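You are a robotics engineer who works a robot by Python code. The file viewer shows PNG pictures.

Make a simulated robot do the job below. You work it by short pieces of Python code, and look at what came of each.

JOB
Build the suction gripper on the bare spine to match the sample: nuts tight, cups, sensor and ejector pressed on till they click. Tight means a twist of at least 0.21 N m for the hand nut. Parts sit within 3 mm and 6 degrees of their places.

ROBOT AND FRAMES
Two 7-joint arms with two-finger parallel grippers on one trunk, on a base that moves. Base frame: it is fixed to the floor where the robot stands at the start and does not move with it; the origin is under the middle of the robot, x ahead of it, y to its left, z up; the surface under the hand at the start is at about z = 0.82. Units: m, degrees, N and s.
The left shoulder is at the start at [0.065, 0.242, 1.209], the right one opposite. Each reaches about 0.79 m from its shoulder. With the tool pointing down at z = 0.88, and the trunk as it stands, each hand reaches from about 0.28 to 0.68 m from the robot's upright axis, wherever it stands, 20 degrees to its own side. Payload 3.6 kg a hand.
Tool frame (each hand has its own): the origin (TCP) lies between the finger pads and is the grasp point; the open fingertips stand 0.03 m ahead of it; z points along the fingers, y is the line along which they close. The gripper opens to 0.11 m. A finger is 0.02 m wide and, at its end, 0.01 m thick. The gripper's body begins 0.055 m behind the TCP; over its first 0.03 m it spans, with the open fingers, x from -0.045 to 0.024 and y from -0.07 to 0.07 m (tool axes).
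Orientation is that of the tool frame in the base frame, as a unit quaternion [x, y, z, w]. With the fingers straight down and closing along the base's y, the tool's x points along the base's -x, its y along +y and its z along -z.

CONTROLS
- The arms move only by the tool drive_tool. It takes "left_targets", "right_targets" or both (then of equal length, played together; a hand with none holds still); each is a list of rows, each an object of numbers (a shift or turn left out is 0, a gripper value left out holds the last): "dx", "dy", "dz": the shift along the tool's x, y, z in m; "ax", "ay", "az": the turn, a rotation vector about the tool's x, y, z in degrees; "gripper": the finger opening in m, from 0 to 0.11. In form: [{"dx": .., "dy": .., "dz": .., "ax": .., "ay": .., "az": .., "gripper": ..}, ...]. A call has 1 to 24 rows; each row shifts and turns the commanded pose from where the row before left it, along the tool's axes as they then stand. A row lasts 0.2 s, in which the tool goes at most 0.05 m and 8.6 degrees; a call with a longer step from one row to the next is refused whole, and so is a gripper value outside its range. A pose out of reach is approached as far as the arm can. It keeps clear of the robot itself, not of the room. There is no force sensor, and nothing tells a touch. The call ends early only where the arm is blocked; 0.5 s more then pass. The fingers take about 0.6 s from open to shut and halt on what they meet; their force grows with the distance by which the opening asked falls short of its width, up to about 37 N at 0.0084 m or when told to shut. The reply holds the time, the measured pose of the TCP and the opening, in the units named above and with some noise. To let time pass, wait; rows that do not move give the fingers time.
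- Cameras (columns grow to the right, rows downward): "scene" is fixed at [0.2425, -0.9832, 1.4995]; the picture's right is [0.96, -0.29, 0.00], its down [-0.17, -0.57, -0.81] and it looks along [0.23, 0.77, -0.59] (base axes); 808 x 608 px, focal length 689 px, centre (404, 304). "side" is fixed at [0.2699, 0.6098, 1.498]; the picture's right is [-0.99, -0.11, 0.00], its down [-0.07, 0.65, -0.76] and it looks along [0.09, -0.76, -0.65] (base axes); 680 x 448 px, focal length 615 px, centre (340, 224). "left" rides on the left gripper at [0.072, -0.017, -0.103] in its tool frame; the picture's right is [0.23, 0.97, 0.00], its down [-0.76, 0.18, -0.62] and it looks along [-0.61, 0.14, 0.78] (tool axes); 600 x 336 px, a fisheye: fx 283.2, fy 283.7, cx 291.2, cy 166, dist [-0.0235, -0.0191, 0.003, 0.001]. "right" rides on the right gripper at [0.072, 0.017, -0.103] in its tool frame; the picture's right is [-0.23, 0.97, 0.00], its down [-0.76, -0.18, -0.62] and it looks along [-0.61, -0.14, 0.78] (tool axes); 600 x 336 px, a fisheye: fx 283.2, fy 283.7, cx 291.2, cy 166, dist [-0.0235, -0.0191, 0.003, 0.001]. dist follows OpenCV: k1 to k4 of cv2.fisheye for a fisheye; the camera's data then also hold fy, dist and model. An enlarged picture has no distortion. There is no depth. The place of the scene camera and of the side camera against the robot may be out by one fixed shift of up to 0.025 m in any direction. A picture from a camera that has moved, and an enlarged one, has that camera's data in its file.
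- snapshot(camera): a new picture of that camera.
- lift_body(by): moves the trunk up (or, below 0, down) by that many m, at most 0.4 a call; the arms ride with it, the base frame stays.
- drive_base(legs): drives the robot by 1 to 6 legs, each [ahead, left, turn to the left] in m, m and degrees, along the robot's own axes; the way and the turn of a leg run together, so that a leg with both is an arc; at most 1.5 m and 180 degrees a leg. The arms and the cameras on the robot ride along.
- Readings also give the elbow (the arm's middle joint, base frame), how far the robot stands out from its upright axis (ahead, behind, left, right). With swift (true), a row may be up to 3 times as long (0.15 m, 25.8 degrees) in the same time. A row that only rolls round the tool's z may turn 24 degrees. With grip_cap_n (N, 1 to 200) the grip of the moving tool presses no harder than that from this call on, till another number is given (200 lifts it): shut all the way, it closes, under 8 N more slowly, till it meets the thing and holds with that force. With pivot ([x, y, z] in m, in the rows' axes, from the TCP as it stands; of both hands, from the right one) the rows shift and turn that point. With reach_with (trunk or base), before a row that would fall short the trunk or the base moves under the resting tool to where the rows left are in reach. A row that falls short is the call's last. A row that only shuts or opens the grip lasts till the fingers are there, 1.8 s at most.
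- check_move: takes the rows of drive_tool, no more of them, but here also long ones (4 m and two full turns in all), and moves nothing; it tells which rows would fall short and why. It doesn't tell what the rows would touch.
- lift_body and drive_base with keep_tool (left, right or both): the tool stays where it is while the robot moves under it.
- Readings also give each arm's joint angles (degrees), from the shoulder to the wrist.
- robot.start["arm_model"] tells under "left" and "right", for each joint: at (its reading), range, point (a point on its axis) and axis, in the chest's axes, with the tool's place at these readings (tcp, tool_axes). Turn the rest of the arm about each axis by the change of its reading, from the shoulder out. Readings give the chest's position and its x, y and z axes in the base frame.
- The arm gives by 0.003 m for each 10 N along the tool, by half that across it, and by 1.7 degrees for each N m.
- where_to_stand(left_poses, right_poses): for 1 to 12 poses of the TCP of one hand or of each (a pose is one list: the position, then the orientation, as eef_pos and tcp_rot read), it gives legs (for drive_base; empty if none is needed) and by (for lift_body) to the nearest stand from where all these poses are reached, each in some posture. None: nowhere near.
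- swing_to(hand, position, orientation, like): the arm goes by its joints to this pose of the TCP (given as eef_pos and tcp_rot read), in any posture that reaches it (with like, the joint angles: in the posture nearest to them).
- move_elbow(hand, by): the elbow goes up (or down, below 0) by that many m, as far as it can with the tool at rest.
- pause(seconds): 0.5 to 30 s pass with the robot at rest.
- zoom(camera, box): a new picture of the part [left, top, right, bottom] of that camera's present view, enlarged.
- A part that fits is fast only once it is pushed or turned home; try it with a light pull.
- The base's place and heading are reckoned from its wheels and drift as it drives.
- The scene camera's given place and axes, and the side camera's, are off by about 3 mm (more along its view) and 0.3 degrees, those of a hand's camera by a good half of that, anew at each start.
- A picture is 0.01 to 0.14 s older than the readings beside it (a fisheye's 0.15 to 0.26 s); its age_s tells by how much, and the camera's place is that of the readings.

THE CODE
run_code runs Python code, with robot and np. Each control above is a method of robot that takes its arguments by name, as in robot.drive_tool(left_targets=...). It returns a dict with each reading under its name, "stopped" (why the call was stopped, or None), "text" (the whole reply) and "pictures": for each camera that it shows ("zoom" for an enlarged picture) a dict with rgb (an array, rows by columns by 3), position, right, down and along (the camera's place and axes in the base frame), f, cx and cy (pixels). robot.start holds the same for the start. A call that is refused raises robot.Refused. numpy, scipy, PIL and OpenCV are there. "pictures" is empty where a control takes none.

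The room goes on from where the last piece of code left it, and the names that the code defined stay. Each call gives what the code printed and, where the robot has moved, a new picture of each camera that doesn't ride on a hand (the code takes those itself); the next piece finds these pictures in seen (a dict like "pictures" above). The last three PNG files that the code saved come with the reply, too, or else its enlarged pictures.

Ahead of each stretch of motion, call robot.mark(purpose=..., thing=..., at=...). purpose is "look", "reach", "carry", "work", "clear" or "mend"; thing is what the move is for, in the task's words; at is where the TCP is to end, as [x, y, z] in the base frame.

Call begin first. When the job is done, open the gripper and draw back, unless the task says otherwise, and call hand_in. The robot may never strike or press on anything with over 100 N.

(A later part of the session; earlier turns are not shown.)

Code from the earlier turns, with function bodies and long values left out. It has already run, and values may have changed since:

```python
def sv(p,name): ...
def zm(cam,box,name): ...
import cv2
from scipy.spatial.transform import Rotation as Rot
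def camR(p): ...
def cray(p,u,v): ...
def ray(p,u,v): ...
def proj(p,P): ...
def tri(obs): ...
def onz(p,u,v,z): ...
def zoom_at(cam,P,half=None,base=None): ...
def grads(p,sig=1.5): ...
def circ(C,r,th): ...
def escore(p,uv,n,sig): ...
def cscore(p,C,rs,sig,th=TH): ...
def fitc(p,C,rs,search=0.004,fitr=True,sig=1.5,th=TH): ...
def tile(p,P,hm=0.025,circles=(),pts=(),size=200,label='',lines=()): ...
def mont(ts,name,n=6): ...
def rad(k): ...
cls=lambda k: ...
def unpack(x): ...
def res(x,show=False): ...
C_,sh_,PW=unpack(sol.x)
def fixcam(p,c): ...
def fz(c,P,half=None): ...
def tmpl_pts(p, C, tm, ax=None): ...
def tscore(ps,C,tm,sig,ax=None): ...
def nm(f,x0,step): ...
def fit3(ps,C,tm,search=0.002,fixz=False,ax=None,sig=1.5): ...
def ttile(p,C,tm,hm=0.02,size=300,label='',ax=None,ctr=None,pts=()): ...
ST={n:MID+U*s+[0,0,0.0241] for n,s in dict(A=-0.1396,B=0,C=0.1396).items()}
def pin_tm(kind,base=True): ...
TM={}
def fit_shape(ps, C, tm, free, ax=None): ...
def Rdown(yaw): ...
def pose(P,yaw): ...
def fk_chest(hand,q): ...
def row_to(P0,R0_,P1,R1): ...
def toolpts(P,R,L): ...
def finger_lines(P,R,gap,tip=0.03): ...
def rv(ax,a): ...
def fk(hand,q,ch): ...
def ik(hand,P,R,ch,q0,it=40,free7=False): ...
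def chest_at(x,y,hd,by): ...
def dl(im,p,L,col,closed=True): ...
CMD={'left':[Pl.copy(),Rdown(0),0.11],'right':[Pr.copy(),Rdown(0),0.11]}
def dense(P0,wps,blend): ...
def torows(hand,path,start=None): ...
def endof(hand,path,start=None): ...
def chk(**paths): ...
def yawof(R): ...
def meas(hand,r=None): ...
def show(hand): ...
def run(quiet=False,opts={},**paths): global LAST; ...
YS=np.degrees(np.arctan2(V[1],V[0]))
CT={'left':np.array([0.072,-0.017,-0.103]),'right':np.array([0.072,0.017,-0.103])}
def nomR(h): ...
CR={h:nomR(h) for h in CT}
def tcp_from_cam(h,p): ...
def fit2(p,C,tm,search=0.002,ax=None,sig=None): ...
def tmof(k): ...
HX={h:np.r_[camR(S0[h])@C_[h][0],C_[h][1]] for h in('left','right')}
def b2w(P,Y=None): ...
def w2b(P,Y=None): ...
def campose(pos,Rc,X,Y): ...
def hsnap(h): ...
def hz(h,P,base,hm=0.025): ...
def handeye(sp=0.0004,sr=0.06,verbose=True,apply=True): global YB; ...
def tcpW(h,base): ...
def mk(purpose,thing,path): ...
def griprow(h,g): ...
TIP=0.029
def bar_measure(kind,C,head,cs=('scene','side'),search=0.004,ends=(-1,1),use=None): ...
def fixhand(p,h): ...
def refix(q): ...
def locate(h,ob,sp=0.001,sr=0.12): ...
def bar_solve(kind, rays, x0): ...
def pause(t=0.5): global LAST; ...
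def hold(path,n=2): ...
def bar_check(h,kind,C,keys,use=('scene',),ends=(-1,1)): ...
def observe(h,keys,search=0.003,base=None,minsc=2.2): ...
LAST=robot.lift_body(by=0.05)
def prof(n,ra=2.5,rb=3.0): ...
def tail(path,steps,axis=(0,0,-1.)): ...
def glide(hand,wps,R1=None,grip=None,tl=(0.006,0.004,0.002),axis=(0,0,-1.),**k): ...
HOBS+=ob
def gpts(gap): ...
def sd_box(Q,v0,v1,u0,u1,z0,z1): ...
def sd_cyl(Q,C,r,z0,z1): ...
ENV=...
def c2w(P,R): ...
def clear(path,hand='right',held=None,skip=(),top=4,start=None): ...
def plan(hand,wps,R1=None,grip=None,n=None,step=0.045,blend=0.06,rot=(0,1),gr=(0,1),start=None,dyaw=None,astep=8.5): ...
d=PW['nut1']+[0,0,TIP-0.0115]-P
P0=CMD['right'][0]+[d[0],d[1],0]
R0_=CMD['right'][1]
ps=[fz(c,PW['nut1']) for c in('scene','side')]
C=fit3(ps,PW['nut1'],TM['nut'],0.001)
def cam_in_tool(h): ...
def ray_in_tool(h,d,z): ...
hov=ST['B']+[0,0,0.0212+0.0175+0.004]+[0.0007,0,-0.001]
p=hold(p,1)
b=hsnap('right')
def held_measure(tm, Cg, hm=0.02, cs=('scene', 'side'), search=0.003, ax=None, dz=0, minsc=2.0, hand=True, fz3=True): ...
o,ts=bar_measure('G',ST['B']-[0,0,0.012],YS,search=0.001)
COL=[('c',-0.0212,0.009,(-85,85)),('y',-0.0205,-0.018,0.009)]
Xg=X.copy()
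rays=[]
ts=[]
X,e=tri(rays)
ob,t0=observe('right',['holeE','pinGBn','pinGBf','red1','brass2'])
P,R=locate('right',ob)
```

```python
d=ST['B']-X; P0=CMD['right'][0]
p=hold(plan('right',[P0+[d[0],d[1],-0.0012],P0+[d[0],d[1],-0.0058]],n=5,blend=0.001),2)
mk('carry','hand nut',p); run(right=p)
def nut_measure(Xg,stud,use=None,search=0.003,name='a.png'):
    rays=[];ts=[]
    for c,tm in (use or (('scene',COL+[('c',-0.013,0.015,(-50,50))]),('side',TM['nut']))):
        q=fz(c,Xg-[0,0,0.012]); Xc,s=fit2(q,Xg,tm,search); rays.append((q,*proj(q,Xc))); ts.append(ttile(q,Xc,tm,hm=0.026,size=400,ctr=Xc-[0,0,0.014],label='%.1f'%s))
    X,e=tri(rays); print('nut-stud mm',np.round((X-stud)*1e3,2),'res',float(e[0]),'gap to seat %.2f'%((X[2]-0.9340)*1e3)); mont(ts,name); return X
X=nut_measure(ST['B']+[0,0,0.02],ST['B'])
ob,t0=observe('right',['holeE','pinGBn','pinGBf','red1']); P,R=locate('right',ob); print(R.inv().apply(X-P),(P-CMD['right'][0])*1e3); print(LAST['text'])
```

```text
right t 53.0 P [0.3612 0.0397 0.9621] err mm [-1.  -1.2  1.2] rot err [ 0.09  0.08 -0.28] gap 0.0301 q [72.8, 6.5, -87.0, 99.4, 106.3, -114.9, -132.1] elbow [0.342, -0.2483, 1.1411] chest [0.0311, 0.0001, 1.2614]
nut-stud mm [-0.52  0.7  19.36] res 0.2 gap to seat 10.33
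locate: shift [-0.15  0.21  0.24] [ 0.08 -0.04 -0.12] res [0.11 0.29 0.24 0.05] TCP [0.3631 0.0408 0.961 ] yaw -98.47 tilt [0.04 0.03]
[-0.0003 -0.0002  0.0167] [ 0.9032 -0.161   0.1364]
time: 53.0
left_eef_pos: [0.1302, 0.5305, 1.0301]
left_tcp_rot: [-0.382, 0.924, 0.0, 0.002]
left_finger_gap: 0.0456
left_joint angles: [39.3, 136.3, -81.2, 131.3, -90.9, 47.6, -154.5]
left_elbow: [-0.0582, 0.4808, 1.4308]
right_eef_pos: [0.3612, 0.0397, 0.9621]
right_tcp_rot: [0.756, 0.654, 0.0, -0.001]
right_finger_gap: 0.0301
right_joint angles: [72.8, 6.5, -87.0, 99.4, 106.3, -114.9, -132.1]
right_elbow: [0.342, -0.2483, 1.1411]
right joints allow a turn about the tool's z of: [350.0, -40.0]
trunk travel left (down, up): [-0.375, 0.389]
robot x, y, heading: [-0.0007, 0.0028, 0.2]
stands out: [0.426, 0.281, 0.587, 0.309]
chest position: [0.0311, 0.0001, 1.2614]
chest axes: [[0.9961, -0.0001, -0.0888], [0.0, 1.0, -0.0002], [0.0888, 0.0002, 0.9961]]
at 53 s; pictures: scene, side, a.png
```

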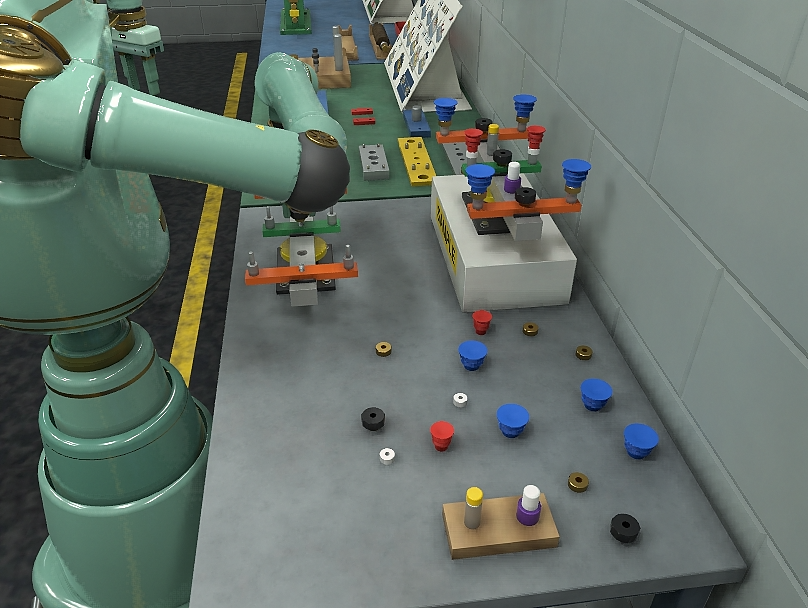

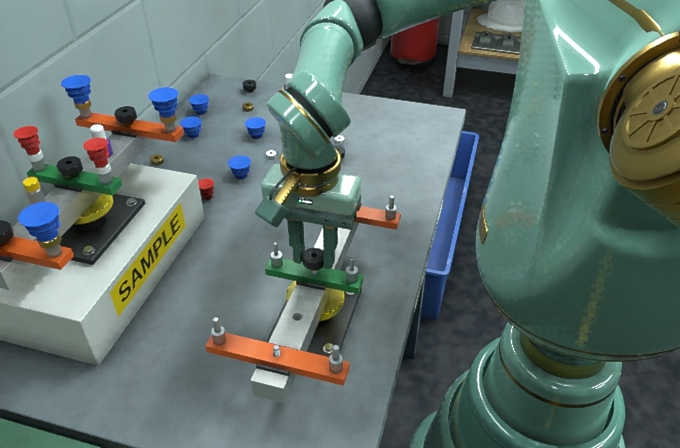

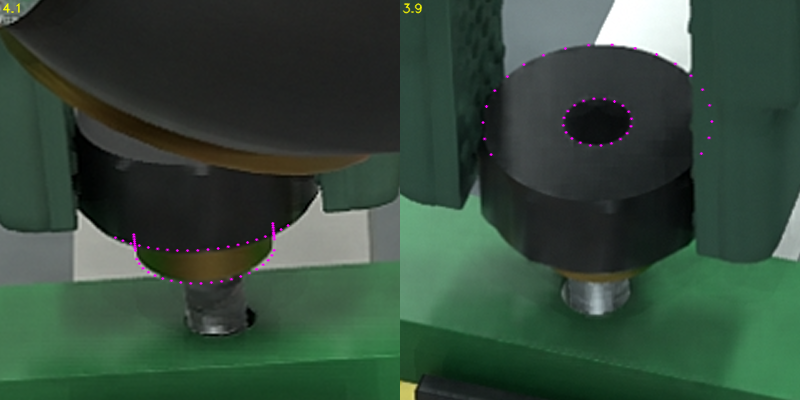

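```python
def roll(total,dP=(0,0,0),dz=0,first=3,mx=24.0,grip=None,start=None):
    # total>0: clockwise seen from above. dP goes in over the first rows, dz (down) is spread over the turn
    P0,R0_,_=start or CMD['right']
    for n in range(1,60):
        f=prof(n,1.5,1.5); 
        if np.diff(np.r_[0,f]).max()*abs(total)<=mx-0.01: break
    return [(P0+np.array(dP)*min(1,(i+1)/min(first,n))-[0,0,dz*f[i]],R0_*Rot.from_euler('z',total*f[i],degrees=True),grip if i==0 else None) for i in range(n)]
def clean(rows):
    return [{k:(0.0 if abs(v)<1e-9 else v) for k,v in r.items()} for r in rows]
_torows=torows
def torows(hand,path,start=None): return clean(_torows(hand,path,start))
P0=CMD['right'][0]
p=[(P0+[0.0003,-0.0007,-0.0015],CMD['right'][1],None)]
p+=roll(292,dz=0.0015,start=[p[0][0],p[0][1],0])
p=hold(p,1); mk('work','hand nut',p); run(right=p)
X=nut_measure(ST['B']+[0,0,0.018],ST['B'])
```

```text
right t 56.6 P [0.3628 0.0401 0.9572] err mm [ 0.3 -0.1 -0.7] rot err [ 0.11 -0.03  0.2 ] gap 0.0301 q [99.3, 1.5, -114.7, 99.5, 111.8, -76.7, 148.5] elbow [0.3639, -0.2234, 1.2704] chest [0.0335, -0.0003, 1.2605]
nut-stud mm [ 0.42  0.33 16.29] res 1.6 gap to seat 7.26
at 57 s; pictures: scene, side, a.png
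```

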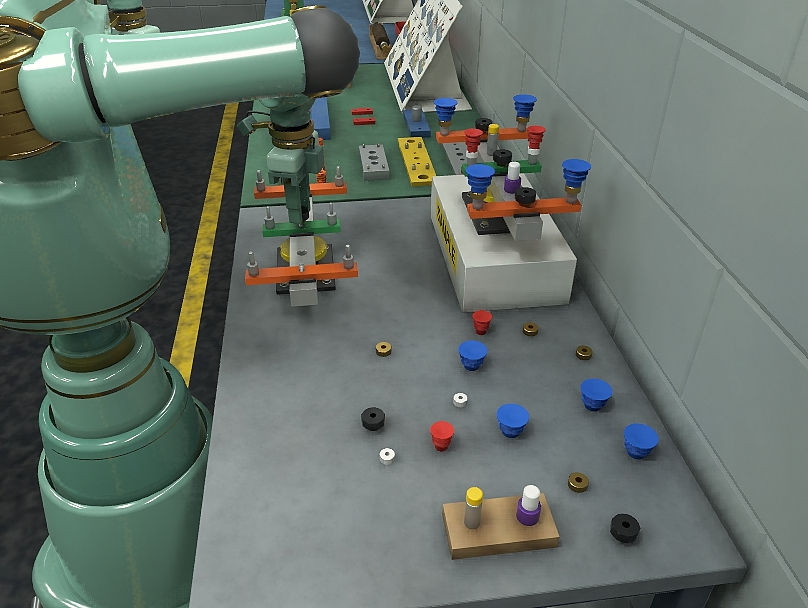

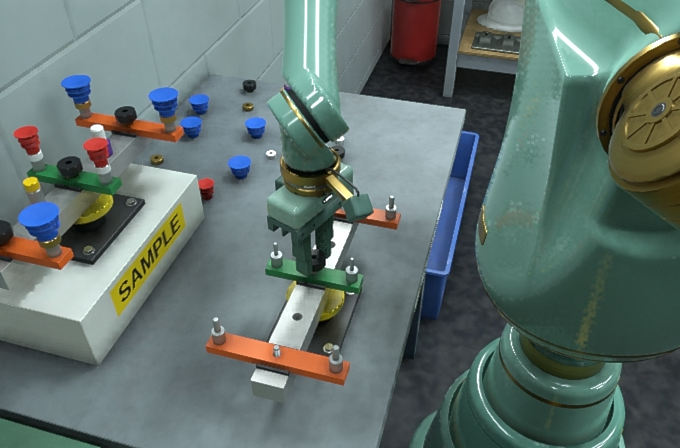

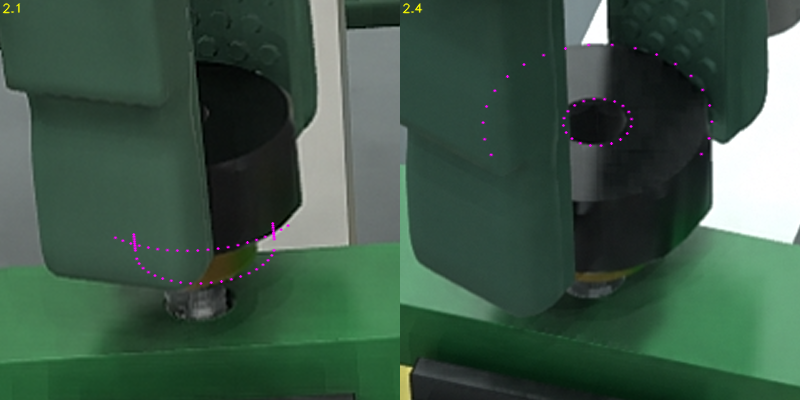

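```python
import re
def allow():
    m=re.search(r"right joints allow a turn about the tool's z of: \[([-\d.]+), ([-\d.]+)\]",LAST['text']); return (float(m.group(1)),float(m.group(2))) if m else None
print(allow())
def nutz(stud,zg,keys,name='a.png',extra=[]):
    ob,t0=observe('right',keys); P,R=locate('right',ob); b=hsnap('right'); Xg=np.r_[stud[:2],zg]
    q=hz('right',Xg,b,0.025); Xc,s=fit2(q,Xg,TM['nut'],0.003); o,dv=ray(q,*proj(q,Xc))
    t=((stud[:2]-o[:2])@dv[:2])/(dv[:2]@dv[:2]); Xn=o+dv*t
    print('hand: nut z %.4f'%Xn[2],'side err',np.round((Xn-stud)[:2]*1e3,2),'gap to seat %.2f'%((Xn[2]-0.9340)*1e3),'TCP-stud',np.round((P-stud)*1e3,2),'score %.1f'%s)
    mont([ttile(q,Xc,TM['nut'],hm=0.025,size=200)]+t0,name); return Xn,P
Xn,P=nutz(ST['B'],0.941,['holeE','holeS','pinGBn','pinOCf','pinOAn'],'b.png')
p=griprow('right',0.042)+roll(-322); p=hold(p,2); mk('work','hand nut',p); run(right=p); print(allow())
X=nut_measure(ST['B']+[0,0,0.016],ST['B'])
Xn,P=nutz(ST['B'],0.941,['holeE','pinGBn','pinGBf','red1'],'c.png')
```

```text
(60.0, -330.0)
locate: shift [ 0.06  1.52 -0.26] [ 0.06 -0.02  0.09] res [0.09 0.24 0.08 0.1  0.05] TCP [0.3622 0.0403 0.9576] yaw -29.98 tilt [ 0.06 -0.05]
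hand: nut z 0.9404 side err [-0.2  -0.21] gap to seat 6.38 TCP-stud [-1.1   0.51 32.63] score 3.1
right t 60.7 P [0.3622 0.0396 0.9588] err mm [-0.3 -0.6  0.9] rot err [-0.13  0.22 -0.08] gap 0.0422 q [69.6, 6.4, -84.0, 99.4, 105.9, -119.2, -161.3] elbow [0.336, -0.2498, 1.1267] chest [0.0332, -0.0006, 1.2603]
(360.0, -10.0)
nut-stud mm [-4.93  3.02 15.84] res 4.5 gap to seat 6.81
locate: shift [ 0.69 -0.43 -0.01] [-0.   -0.02  0.04] res [0.02 0.02] TCP [0.3626 0.0398 0.9574] yaw -68.11 tilt [-0.14  0.06]
hand: nut z 0.9387 side err [0.01 0.  ] gap to seat 4.68 TCP-stud [-0.77  0.02 32.46] score 3.3
at 61 s; pictures: scene, side, b.png, a.png, c.png
```

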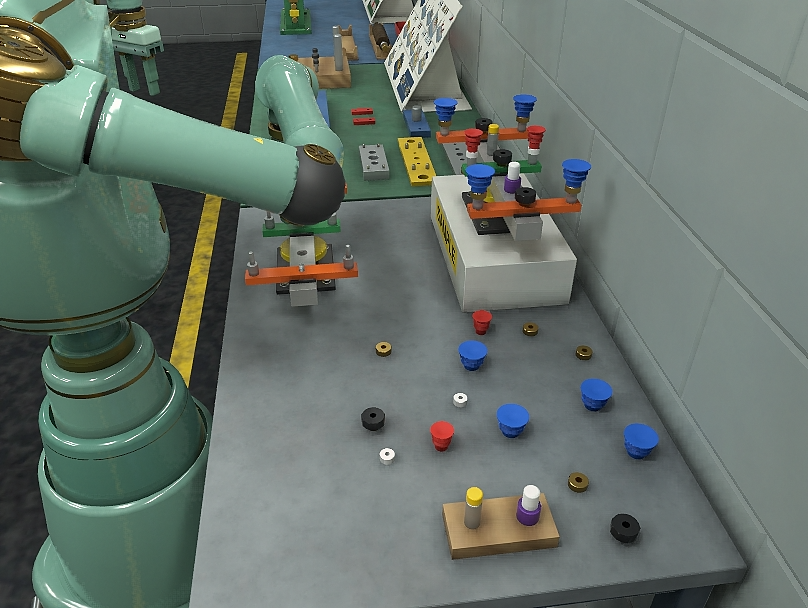

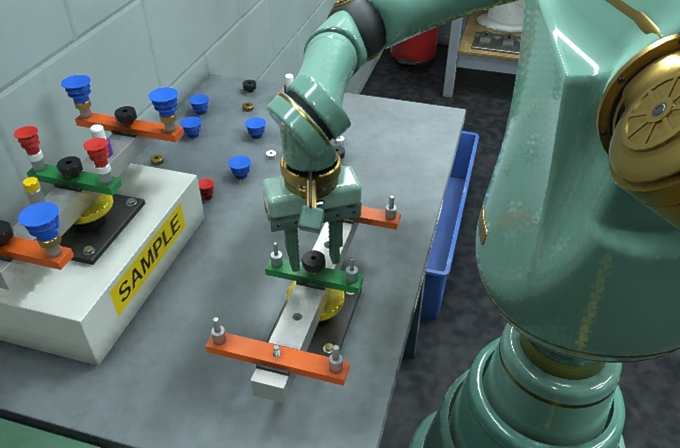

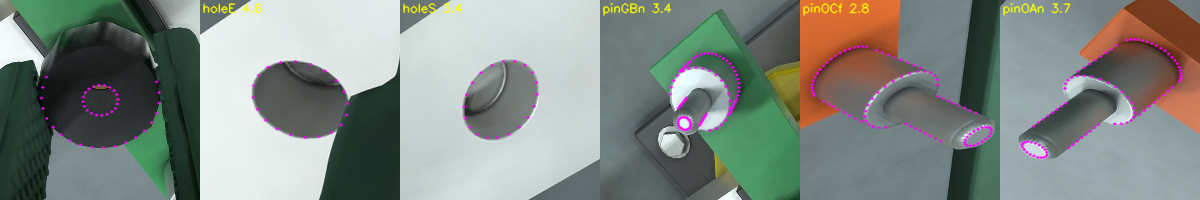

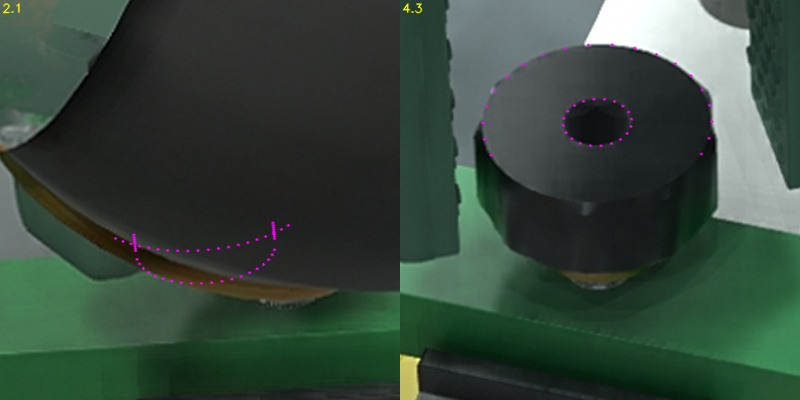

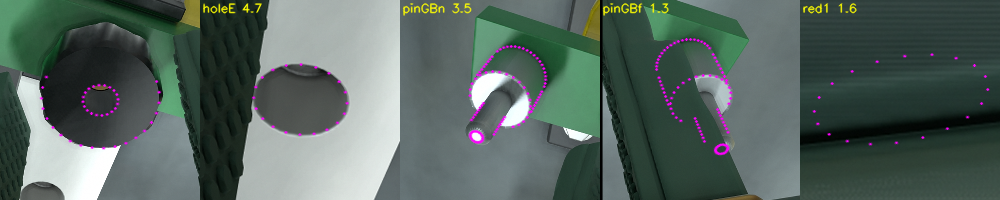

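```python
def nut_fixed(stud,zg,c='side',name=None,search=0.003):
    Xg=np.r_[stud[:2],zg]; q=fz(c,Xg-[0,0,0.008]); Xc,s=fit2(q,Xg,TM['nut'],search); o,dv=ray(q,*proj(q,Xc))
    t=((stud[:2]-o[:2])@dv[:2])/(dv[:2]@dv[:2]); Xn=o+dv*t
    print(c,'nut z %.4f'%Xn[2],'side err',np.round((Xn-stud)[:2]*1e3,2),'gap to seat %.2f'%((Xn[2]-0.9340)*1e3),'score %.1f'%s)
    t=ttile(q,Xc,TM['nut'],hm=0.026,size=400,ctr=Xc-[0,0,0.01])
    if name: mont([t],name)
    return Xn[2],t
z0,t0=nut_fixed(ST['B'],0.9387)
P0=CMD['right'][0]+[0.0007,0,-0.0012]; R0_=CMD['right'][1]
p=[(P0,R0_,0.036),(P0,R0_,0.0)]; mk('work','hand nut',p); run(right=p,opts=dict(grip_cap_n=20))
p=roll(340,dP=[0,0,-0.0008],dz=0.0012); mk('work','hand nut',p); run(right=hold(p,2)); print(allow())
Xn,P=nutz(ST['B'],0.9375,['holeE','holeS','pinGBn','pinOCf','pinOAn'],'b.png')
z1,t1=nut_fixed(ST['B'],0.9375); mont([t0,t1],'a.png')
```

```text
side nut z 0.9388 side err [0. 0.] gap to seat 4.84 score 4.3
right t 61.6 P [0.3627 0.0396 0.9569] err mm [-0.5 -0.6  0.2] rot err [-0.19  0.13 -0.08] gap 0.0306 q [69.6, 6.3, -84.0, 99.0, 105.9, -119.2, -161.5] elbow [0.3366, -0.2458, 1.1273] chest [0.0336, -0.0008, 1.2602]
right t 65.3 P [0.3626 0.0401 0.9549] err mm [-0.6 -0.1  0.2] rot err [ 0.06 -0.15 -0.16] gap 0.0305 q [99.7, 1.1, -115.7, 99.2, 111.6, -75.3, 166.2] elbow [0.3648, -0.2226, 1.2713] chest [0.0331, -0.0004, 1.2606]
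(40.0, -350.0)
locate: shift [0.06 0.28 0.79] [-0.01 -0.08  0.13] res [0.21 0.12 0.11 0.03] TCP [0.3633 0.0403 0.9554] yaw -48.02 tilt [ 0.04 -0.21]
hand: nut z 0.9380 side err [0.15 0.09] gap to seat 4.01 TCP-stud [-0.07  0.53 30.47] score 3.3
side nut z 0.9377 side err [0.08 0.01] gap to seat 3.71 score 4.0
at 65 s; pictures: scene, side, b.png, a.png
```

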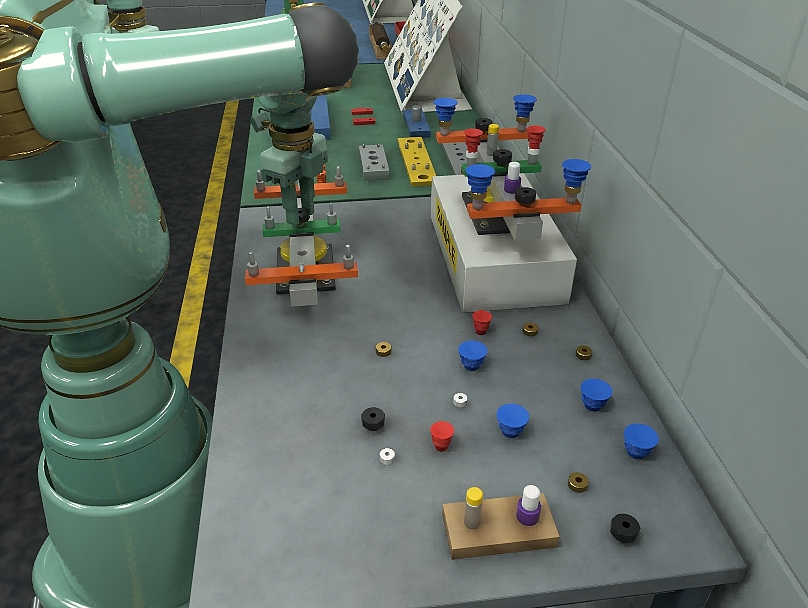

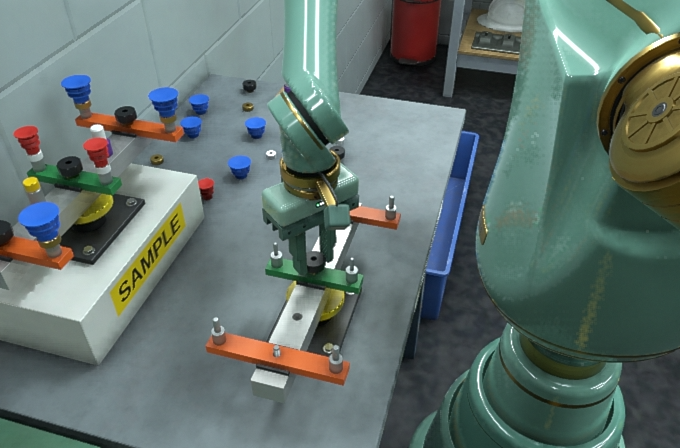

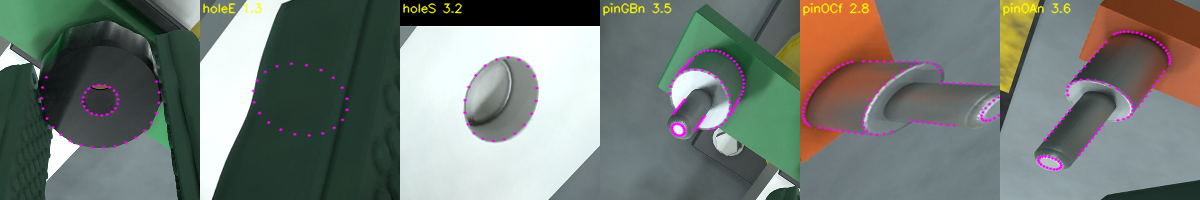

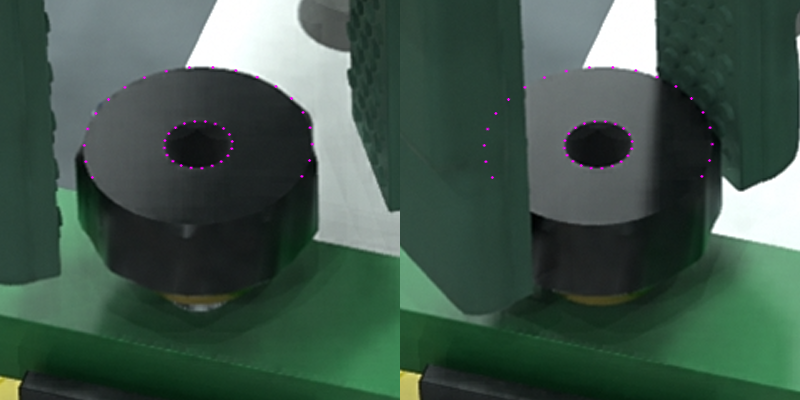

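```python
def stroke(ang=340,back=340,dz=None,cap=20,thing='hand nut',dP=(0,0,0),holdn=0):
    p=griprow('right',0.041)+roll(-back,dP=dP); p+=[(p[-1][0],p[-1][1],0.0)]; mk('work',thing,p); run(right=p,quiet=True,opts=dict(grip_cap_n=cap)); g=LAST['right_finger_gap']
    if ang:
        p=roll(ang,dz=ang/360*0.00125 if dz is None else dz); mk('work',thing,p); run(right=hold(p,holdn)); print('gap at grip',g,allow())
ts=[]
for i in range(2):
    stroke(); z,t=nut_fixed(ST['B'],0.9365-0.0012*i); ts.append(t)
mont(ts,'a.png')
```

```text
right t 74.1 P [0.3621 0.0405 0.9533] err mm [-1.1  0.3 -0.2] rot err [-0.2  -0.16 -0.01] gap 0.0308 q [99.6, 0.8, -115.7, 98.9, 111.7, -75.6, 166.2] elbow [0.3645, -0.2235, 1.2695] chest [0.0321, -0.0004, 1.2597]
gap at grip 0.0305 (40.0, -350.0)
side nut z 0.9365 side err [0.07 0.01] gap to seat 2.52 score 4.0
right t 82.3 P [0.3622 0.041  0.9522] err mm [-1.   0.8 -0.1] rot err [ 0.16 -0.2  -0.16] gap 0.0314 q [98.8, 1.0, -115.8, 98.8, 110.8, -75.5, 166.4] elbow [0.3633, -0.2191, 1.2697] chest [0.0322, -0.0001, 1.2625]
gap at grip 0.0314 (40.0, -350.0)
side nut z 0.9354 side err [0.05 0.01] gap to seat 1.36 score 4.1
at 82 s; pictures: scene, side, a.png
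```

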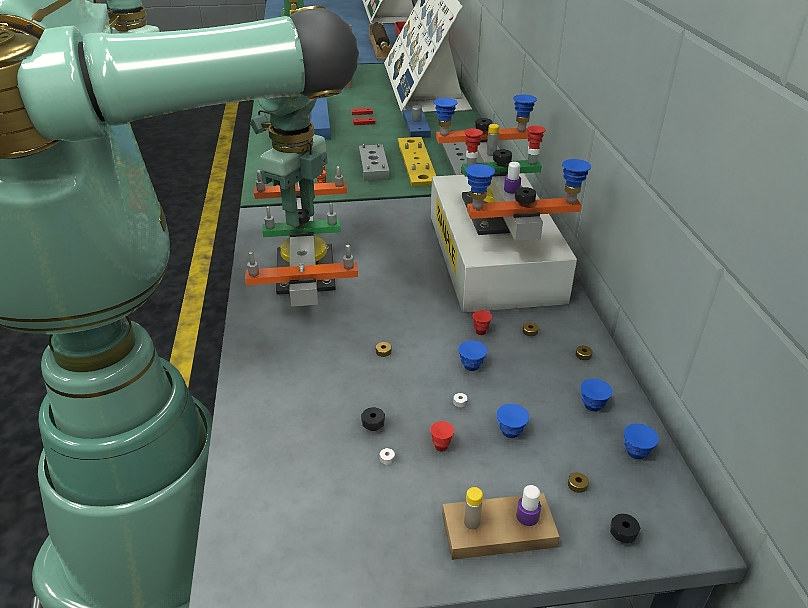

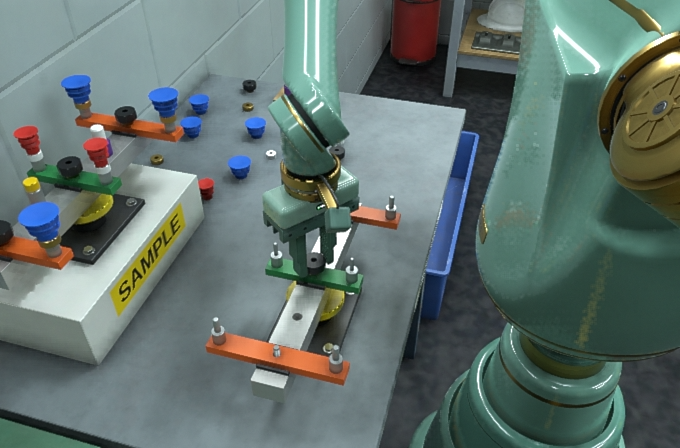

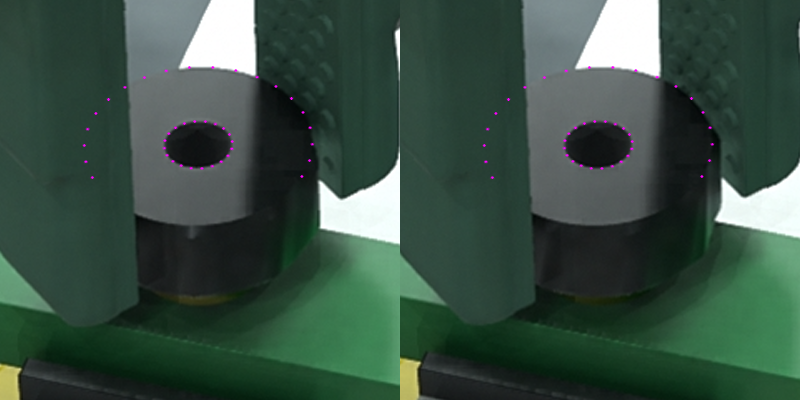

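```python
def nutview(size=400):
    b=hsnap('right'); P,R=tcpW('right',b); C=P+R.apply([0,0,0.021]); q=hz('right',C,b,0.028); return tile(q,C,hm=0.024,size=size)
def bright(t,g=0.55): return (255*(t/255.)**g).astype(np.uint8)
stroke(ang=0); v0=nutview(); show('right')
p=roll(340,dz=0.0011); mk('work','hand nut',p); run(right=hold(p,2)); v1=nutview()
z,t=nut_fixed(ST['B'],0.9342); mont([bright(v0),bright(v1),t],'a.png')
```

```text
right t 87.3 P [0.3639 0.04   0.9508] err mm [ 0.7 -0.2 -1.5] rot err [-0.25  0.03  0.17] gap 0.0308 q [69.0, 6.3, -84.3, 98.7, 104.7, -118.8, -162.2] elbow [0.3353, -0.2483, 1.1258] chest [0.0338, -0.0004, 1.2615]
right t 91.0 P [0.3632 0.0394 0.9506] err mm [ 0.  -0.8 -0.6] rot err [-0.24 -0.27 -0.26] gap 0.0308 q [98.1, 1.2, -115.1, 98.6, 110.6, -76.7, 166.8] elbow [0.3652, -0.2221, 1.2637] chest [0.0335, -0.0005, 1.262]
side nut z 0.9342 side err [0.07 0.01] gap to seat 0.18 score 4.1
at 91 s; pictures: scene, side, a.png
```

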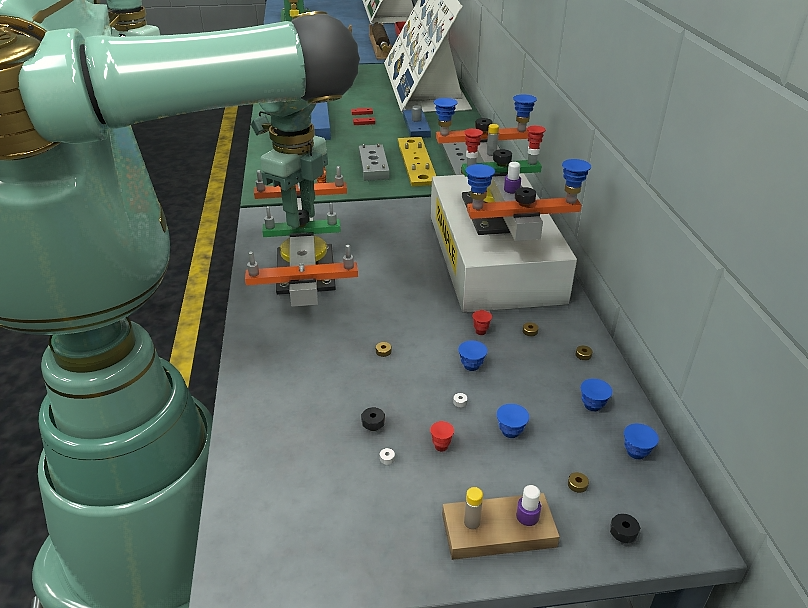

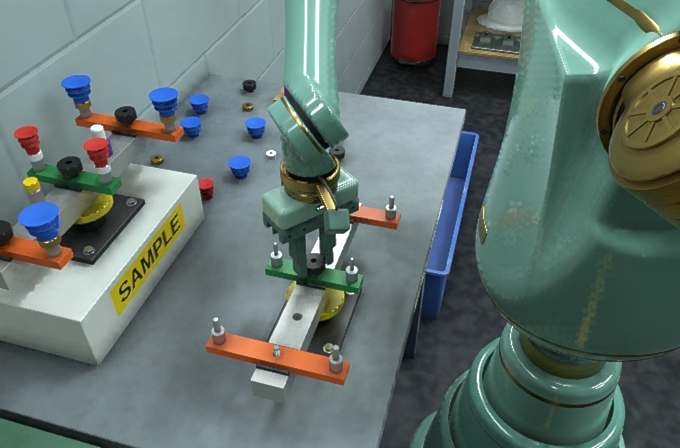

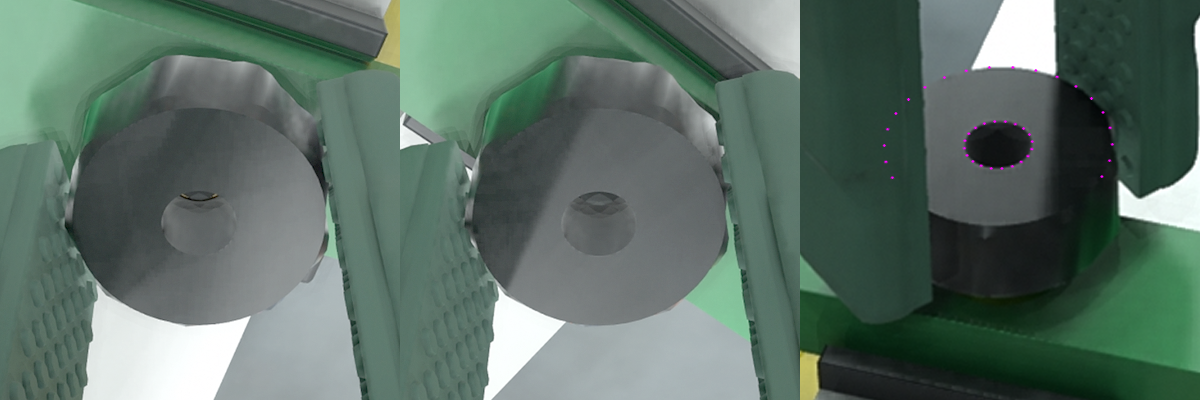

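```python
def lag():
    b=robot.snapshot(camera='right')['pictures']['right']; P,R=tcp_from_cam('right',b); a=(R*CMD['right'][1].inv()).as_rotvec(degrees=True)[2]
    return round(float(a),2),round(float((meas('right')[1]*CMD['right'][1].inv()).as_rotvec(degrees=True)[2]),2)
stroke(ang=0,back=320); vs_=[bright(nutview(300))]; print('lag',lag(),LAST['right_finger_gap'])
tot=0
for a in(45,30,30):
    p=roll(a,dz=a/360*0.00125*0.5,mx=16); mk('work','hand nut',p); run(right=hold(p,1),quiet=True); tot+=a
    l=lag(); print(tot,'lag',l,'gap',LAST['right_finger_gap']); vs_.append(bright(nutview(300)))
    if np.mean(l)>0.6: break
z,t=nut_fixed(ST['B'],0.934); mont(vs_,'a.png')
```

```text
lag (-0.04, 0.11) 0.0309
45 lag (-0.45, -0.23) gap 0.0309
75 lag (-0.21, 0.02) gap 0.0309
105 lag (0.09, 0.14) gap 0.031
side nut z 0.9336 side err [-0.41 -0.07] gap to seat -0.36 score 1.9
at 99 s; pictures: scene, side, a.png
```

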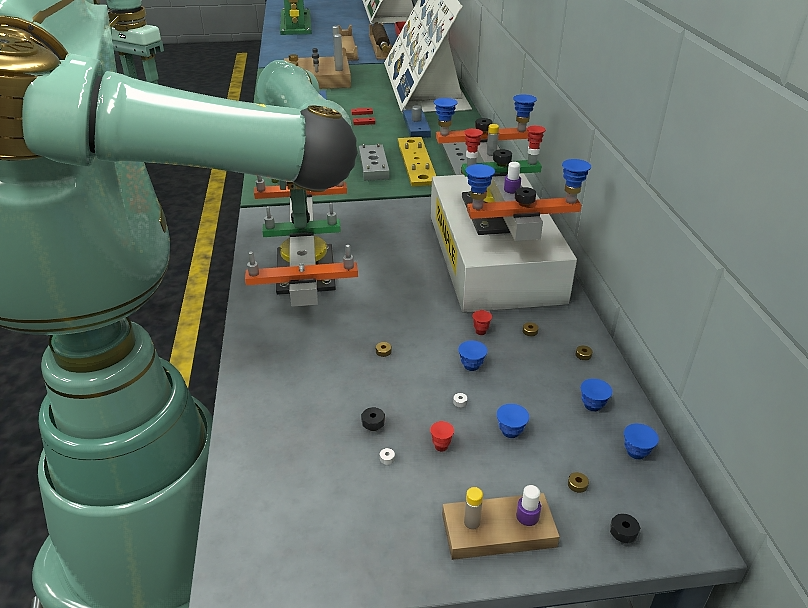

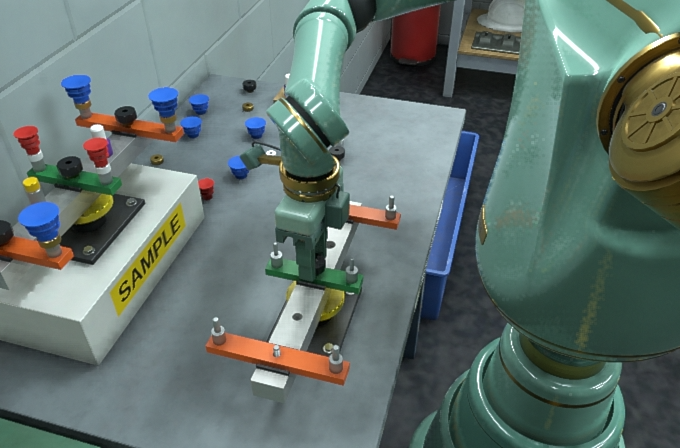

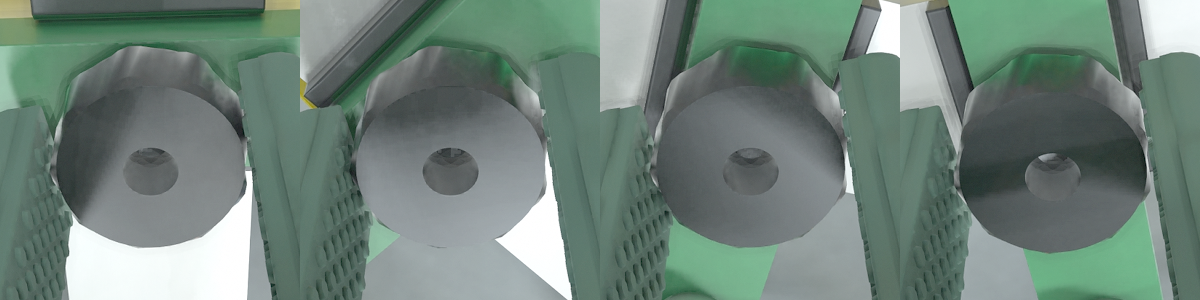

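```python
def nutfix(stud,size=400):
    C=np.r_[stud[:2],0.926]; return [bright(tile(fz(c,C),C,hm=0.024,size=size)) for c in('scene','side')]
def nutplan(stud,size=400,zt=0.934):
    # the nut's top as seen by the hand camera, laid flat in world axes
    b=hsnap('right'); C=np.r_[stud[:2],zt]; q=hz('right',C,b,0.028); Xc,s=fit2(q,C,TM['nut'],0.003)
    g=np.linspace(-0.02,0.02,size); Q=Xc+np.stack(np.broadcast_arrays(g[None,:],-g[:,None],-0.001),-1).reshape(-1,3); uv=proj(q,Q).reshape(size,size,2).astype(np.float32)
    return bright(cv2.remap(np.ascontiguousarray(q['rgb']),uv[...,0],uv[...,1],cv2.INTER_CUBIC))
vs_=[nutplan(ST['B'])]
P0,R0_,_=CMD['right']
mk('work','hand nut',[(P0,R0_,0)]); run(right=[(P0,R0_,0.0)],opts=dict(grip_cap_n=200),quiet=True); print('lag',lag(),LAST['right_finger_gap'])
for a in(15,15):
    p=roll(a,mx=8); mk('work','hand nut',p); run(right=p,quiet=True); print(a,'lag',lag(),'gap',LAST['right_finger_gap'],LAST['time']); vs_.append(nutplan(ST['B']))
mont(vs_,'a.png')
```

```text
lag (0.02, 0.03) 0.0301
15 lag (0.8, 0.82) gap 0.0299 100.5
15 lag (0.9, 1.06) gap 0.0303 101.3
at 101 s; pictures: scene, side, a.png
```

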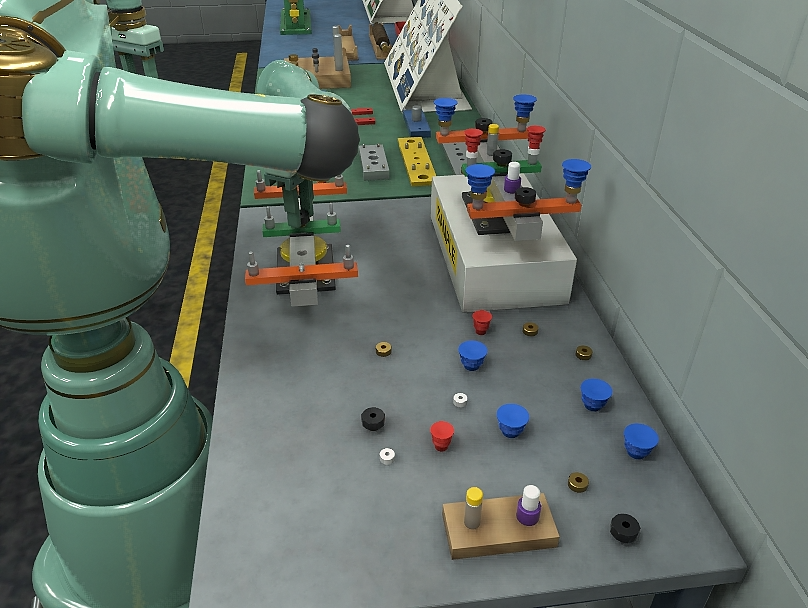

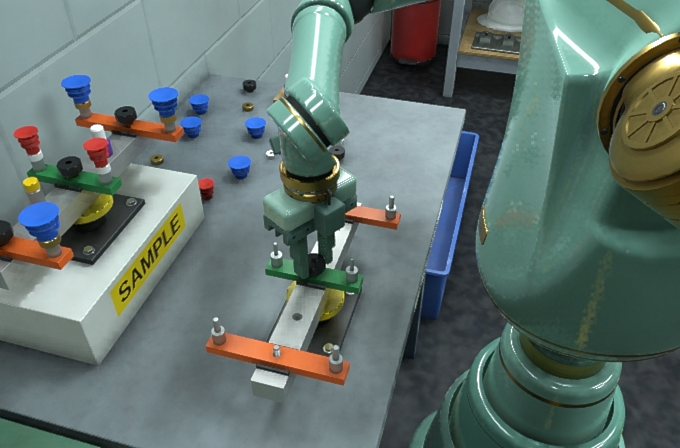

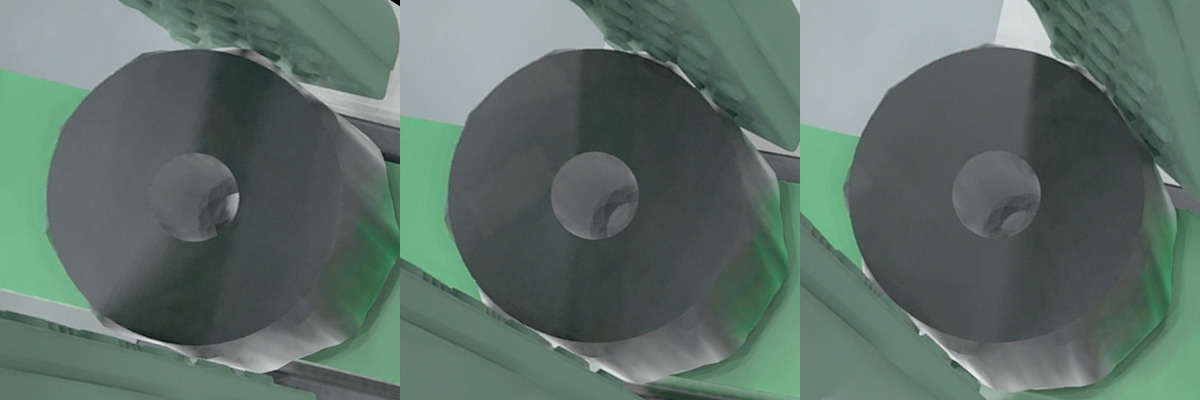

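```python
P0,R0_,_=CMD['right']; robot.mark(purpose='clear',thing='hand nut',at=[float(v) for v in P0]); run(right=griprow('right',0.05),quiet=True)
ENV['nutB']=('c',ST['B'],0.016,0.913,0.934)
Gn=PW['nut2']+[0,0,TIP-0.0115]+[0.0007,0.0003,-0.0005]
p=hold(glide('right',[P0+[0,0,0.055],np.r_[Gn[:2]+[0,0.03],0.995],Gn],Rdown(170),rot=(0.04,0.9),blend=0.07),2)
c=clear(p,top=6); chk(right=p)
if c>0.003:
    mk('reach','hand nut',p); run(right=p); sv(hsnap('right'),'b.png')
    ob,ts=observe('right',['nut2','white2','red2','white1','brass1']); mont(ts,'a.png'); P,R=locate('right',ob); print((P-CMD['right'][0])*1e3, R.inv().apply(PW['nut2']-P))
```

```text
clear: [('nut2', 8.6, 14), ('nutB', 8.8, 0), ('table', 9.4, 17), ('barB', 11.3, 0), ('white2', 12.3, 17), ('spine', 17.1, 0)] of 20
right 20 rows: every row is in reach
right t 106.0 P [ 0.3804 -0.3596  0.8591] err mm [-1.6 -2.3 -0.3] rot err [ 0.24  0.09 -0.21] gap 0.0502 q [59.5, 67.1, -86.4, 106.1, 89.8, -78.2, -104.5] elbow [0.174, -0.5174, 1.1766] chest [0.032, 0.0002, 1.2625]
locate: shift [ 2.22  0.99 -0.54] [ 0.   -0.04 -0.05] res [0.05 0.03 0.  ] TCP [ 0.3823 -0.3586  0.8598] yaw 169.74 tilt [0.23 0.07]
[ 0.3459 -1.3266  0.3249] [-0.0012 -0.0008  0.0173]
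at 106 s; pictures: scene, side, b.png, a.png
```

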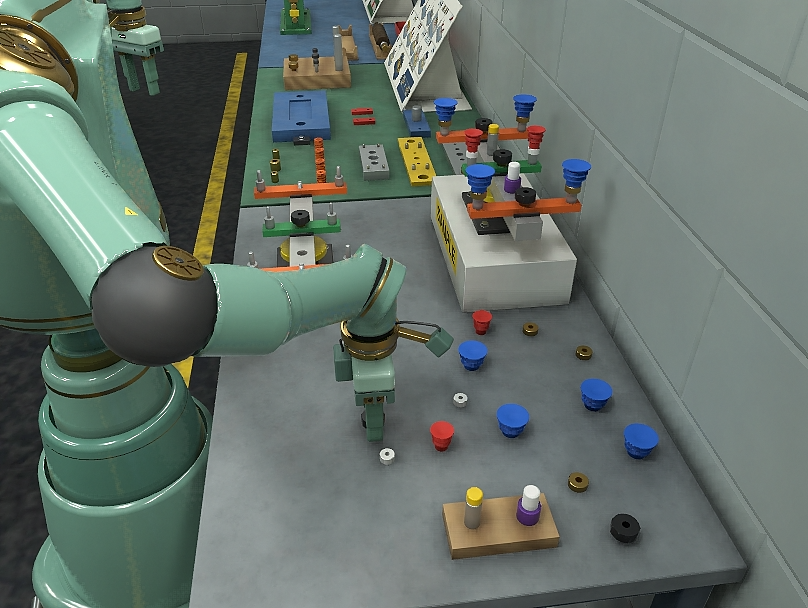

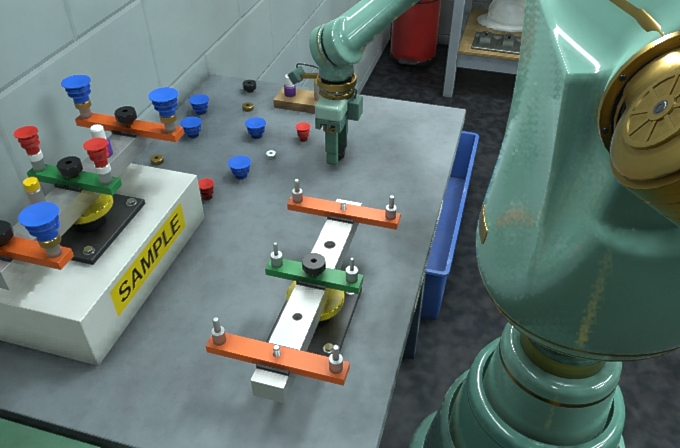

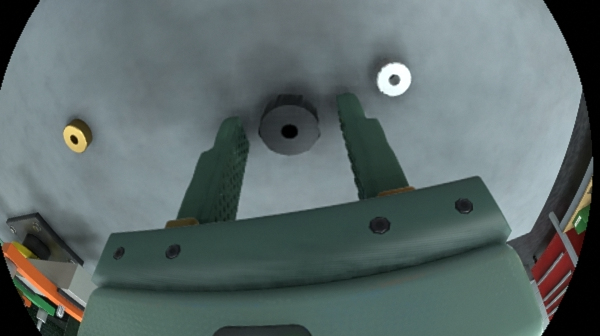

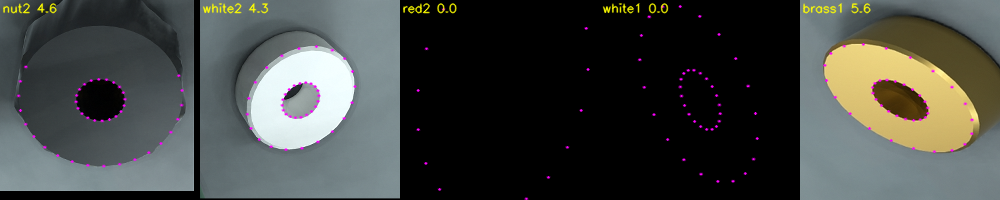

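```python
HOBS+=ob
def visible(base,gap,maxn=6,excl=(),maxd=0.45):
    P,R=tcpW('right',base); out=[]
    hulls=[cv2.convexHull(proj(base,toolpts(P,R,[[x,s*(gap/2+y),z] for x in(-0.012,0.012) for y in(-0.002,0.017) for z in(0.031,-0.05)])).astype(np.float32)) for s in(-1,1)]
    for k,Q in PW.items():
        if k in excl or tmof(k) is None or k.startswith('stud'): continue
        pts=[Q]+([Q+[0,0,0.038]] if k.startswith('pin') else []); ok=True
        for q in pts:
            if (q-base['position'])@base['along']<0.03: ok=False;break
            u,v=proj(base,q); d=np.linalg.norm(q-base['position']); m=283*0.008/d
            if not(25<u<575 and m<v<178+(500-u)*0.13-m) or np.hypot(u-291,v-166)>285 or d>maxd or any(cv2.pointPolygonTest(h,(float(u),float(v)),True)>-m*0.5 for h in hulls): ok=False
        if ok: out.append((d,k))
    return [k for d,k in sorted(out)[:maxn]]
def where(excl=(),name='c.png',maxn=6,keep=True,search=0.003,maxd=0.45):
    global HOBS
    b=hsnap('right'); ks=visible(b,LAST['right_finger_gap'],maxn,excl,maxd); ob,ts=observe('right',ks,base=b,search=search)
    print([o[7] for o in ob])
    if not ob: return tcpW('right',b)
    if name: mont(ts,name)
    while True:
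        P,R=locate('right',ob); b2=refix(b)
        er=[np.linalg.norm(camR(b2)@(o[5]-b2['position'])-o[6]*np.linalg.norm(o[5]-b2['position'])) for o in ob]
        if max(er)<0.0006 or len(ob)<=2: break
        ob.pop(int(np.argmax(er)))
    if keep and len(ob)>=3: HOBS+=ob
    return P,R
d=PW['nut2']+[0,0,TIP-0.0115]-P
P0=CMD['right'][0]+[d[0],d[1],0]; R0_=CMD['right'][1]
p=[(P0,R0_,0.044),(P0,R0_,0.038),(P0,R0_,0.0)]; mk('reach','hand nut',p); run(right=p)
PW.pop('nut2'); ENV.pop('nut2')
hov=ST['A']+[0,0,0.0212+0.0175+0.0035]+[-0.0005,0.0005,-0.0005]
p=hold(glide('right',[P0+[0,0,0.11],[0.37,-0.2,1.01],hov+[0,0,0.04],hov],Rdown(272),rot=(0.02,0.98),blend=0.06,dyaw=102,tl=(0.005,0.004,0.002)),2)
c=clear(p,held=(0.016,0.0175,0.0387,0.009),top=6); chk(right=p)
mk('carry','hand nut',p); run(right=p); sv(hsnap('right'),'b.png')
P,R=where()
X,ts=held_measure(TM['nut'],P+R.apply([0,0,0.0172]),dz=-0.012,hm=0.028,minsc=3); mont(ts,'a.png'); print((X-ST['A'])*1e3,R.inv().apply(X-P),(P-CMD['right'][0])*1e3)
```

```text
right t 107.6 P [ 0.3792 -0.3557  0.8616] err mm [-1.8  0.6  2.2] rot err [ 0.23 -0.02 -0.21] gap 0.0307 q [59.5, 67.1, -86.5, 106.7, 89.5, -78.3, -103.8] elbow [0.1726, -0.5187, 1.1778] chest [0.032, 0.0003, 1.2625]
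clear: [('table', 1.2, 0), ('studA', 5.3, 17), ('barA', 15.0, 17), ('spine', 21.0, 17), ('white2', 22.2, 0), ('pinAn', 34.7, 17)] of 20
right 20 rows: every row is in reach
right t 111.7 P [ 0.3376 -0.0976  0.9662] err mm [-2.1 -0.2 -0.5] rot err [-0.16 -0.   -0.22] gap 0.0307 q [73.3, 32.6, -87.8, 123.4, 106.2, -112.6, -144.9] elbow [0.3119, -0.3839, 1.1563] chest [0.0332, -0.0003, 1.2602]
['pinOAf', 'pinOAn', 'brass1', 'red1', 'brass2']
locate: shift [ 1.97  1.04 -0.41] [ 0.12  0.09 -0.  ] res [0.05 0.05 0.05 0.06 0.09] TCP [ 0.3393 -0.0968  0.9658] yaw -88.37 tilt [-0.11  0.02]
part [ 0.3392 -0.0964  0.9476] res [0.1, 0.1]
[-0.9629  1.462  22.6369] [ 0.0004 -0.0001  0.0182] [-0.3716  0.6048 -0.9073]
at 112 s; pictures: scene, side, b.png, c.png, a.png
```

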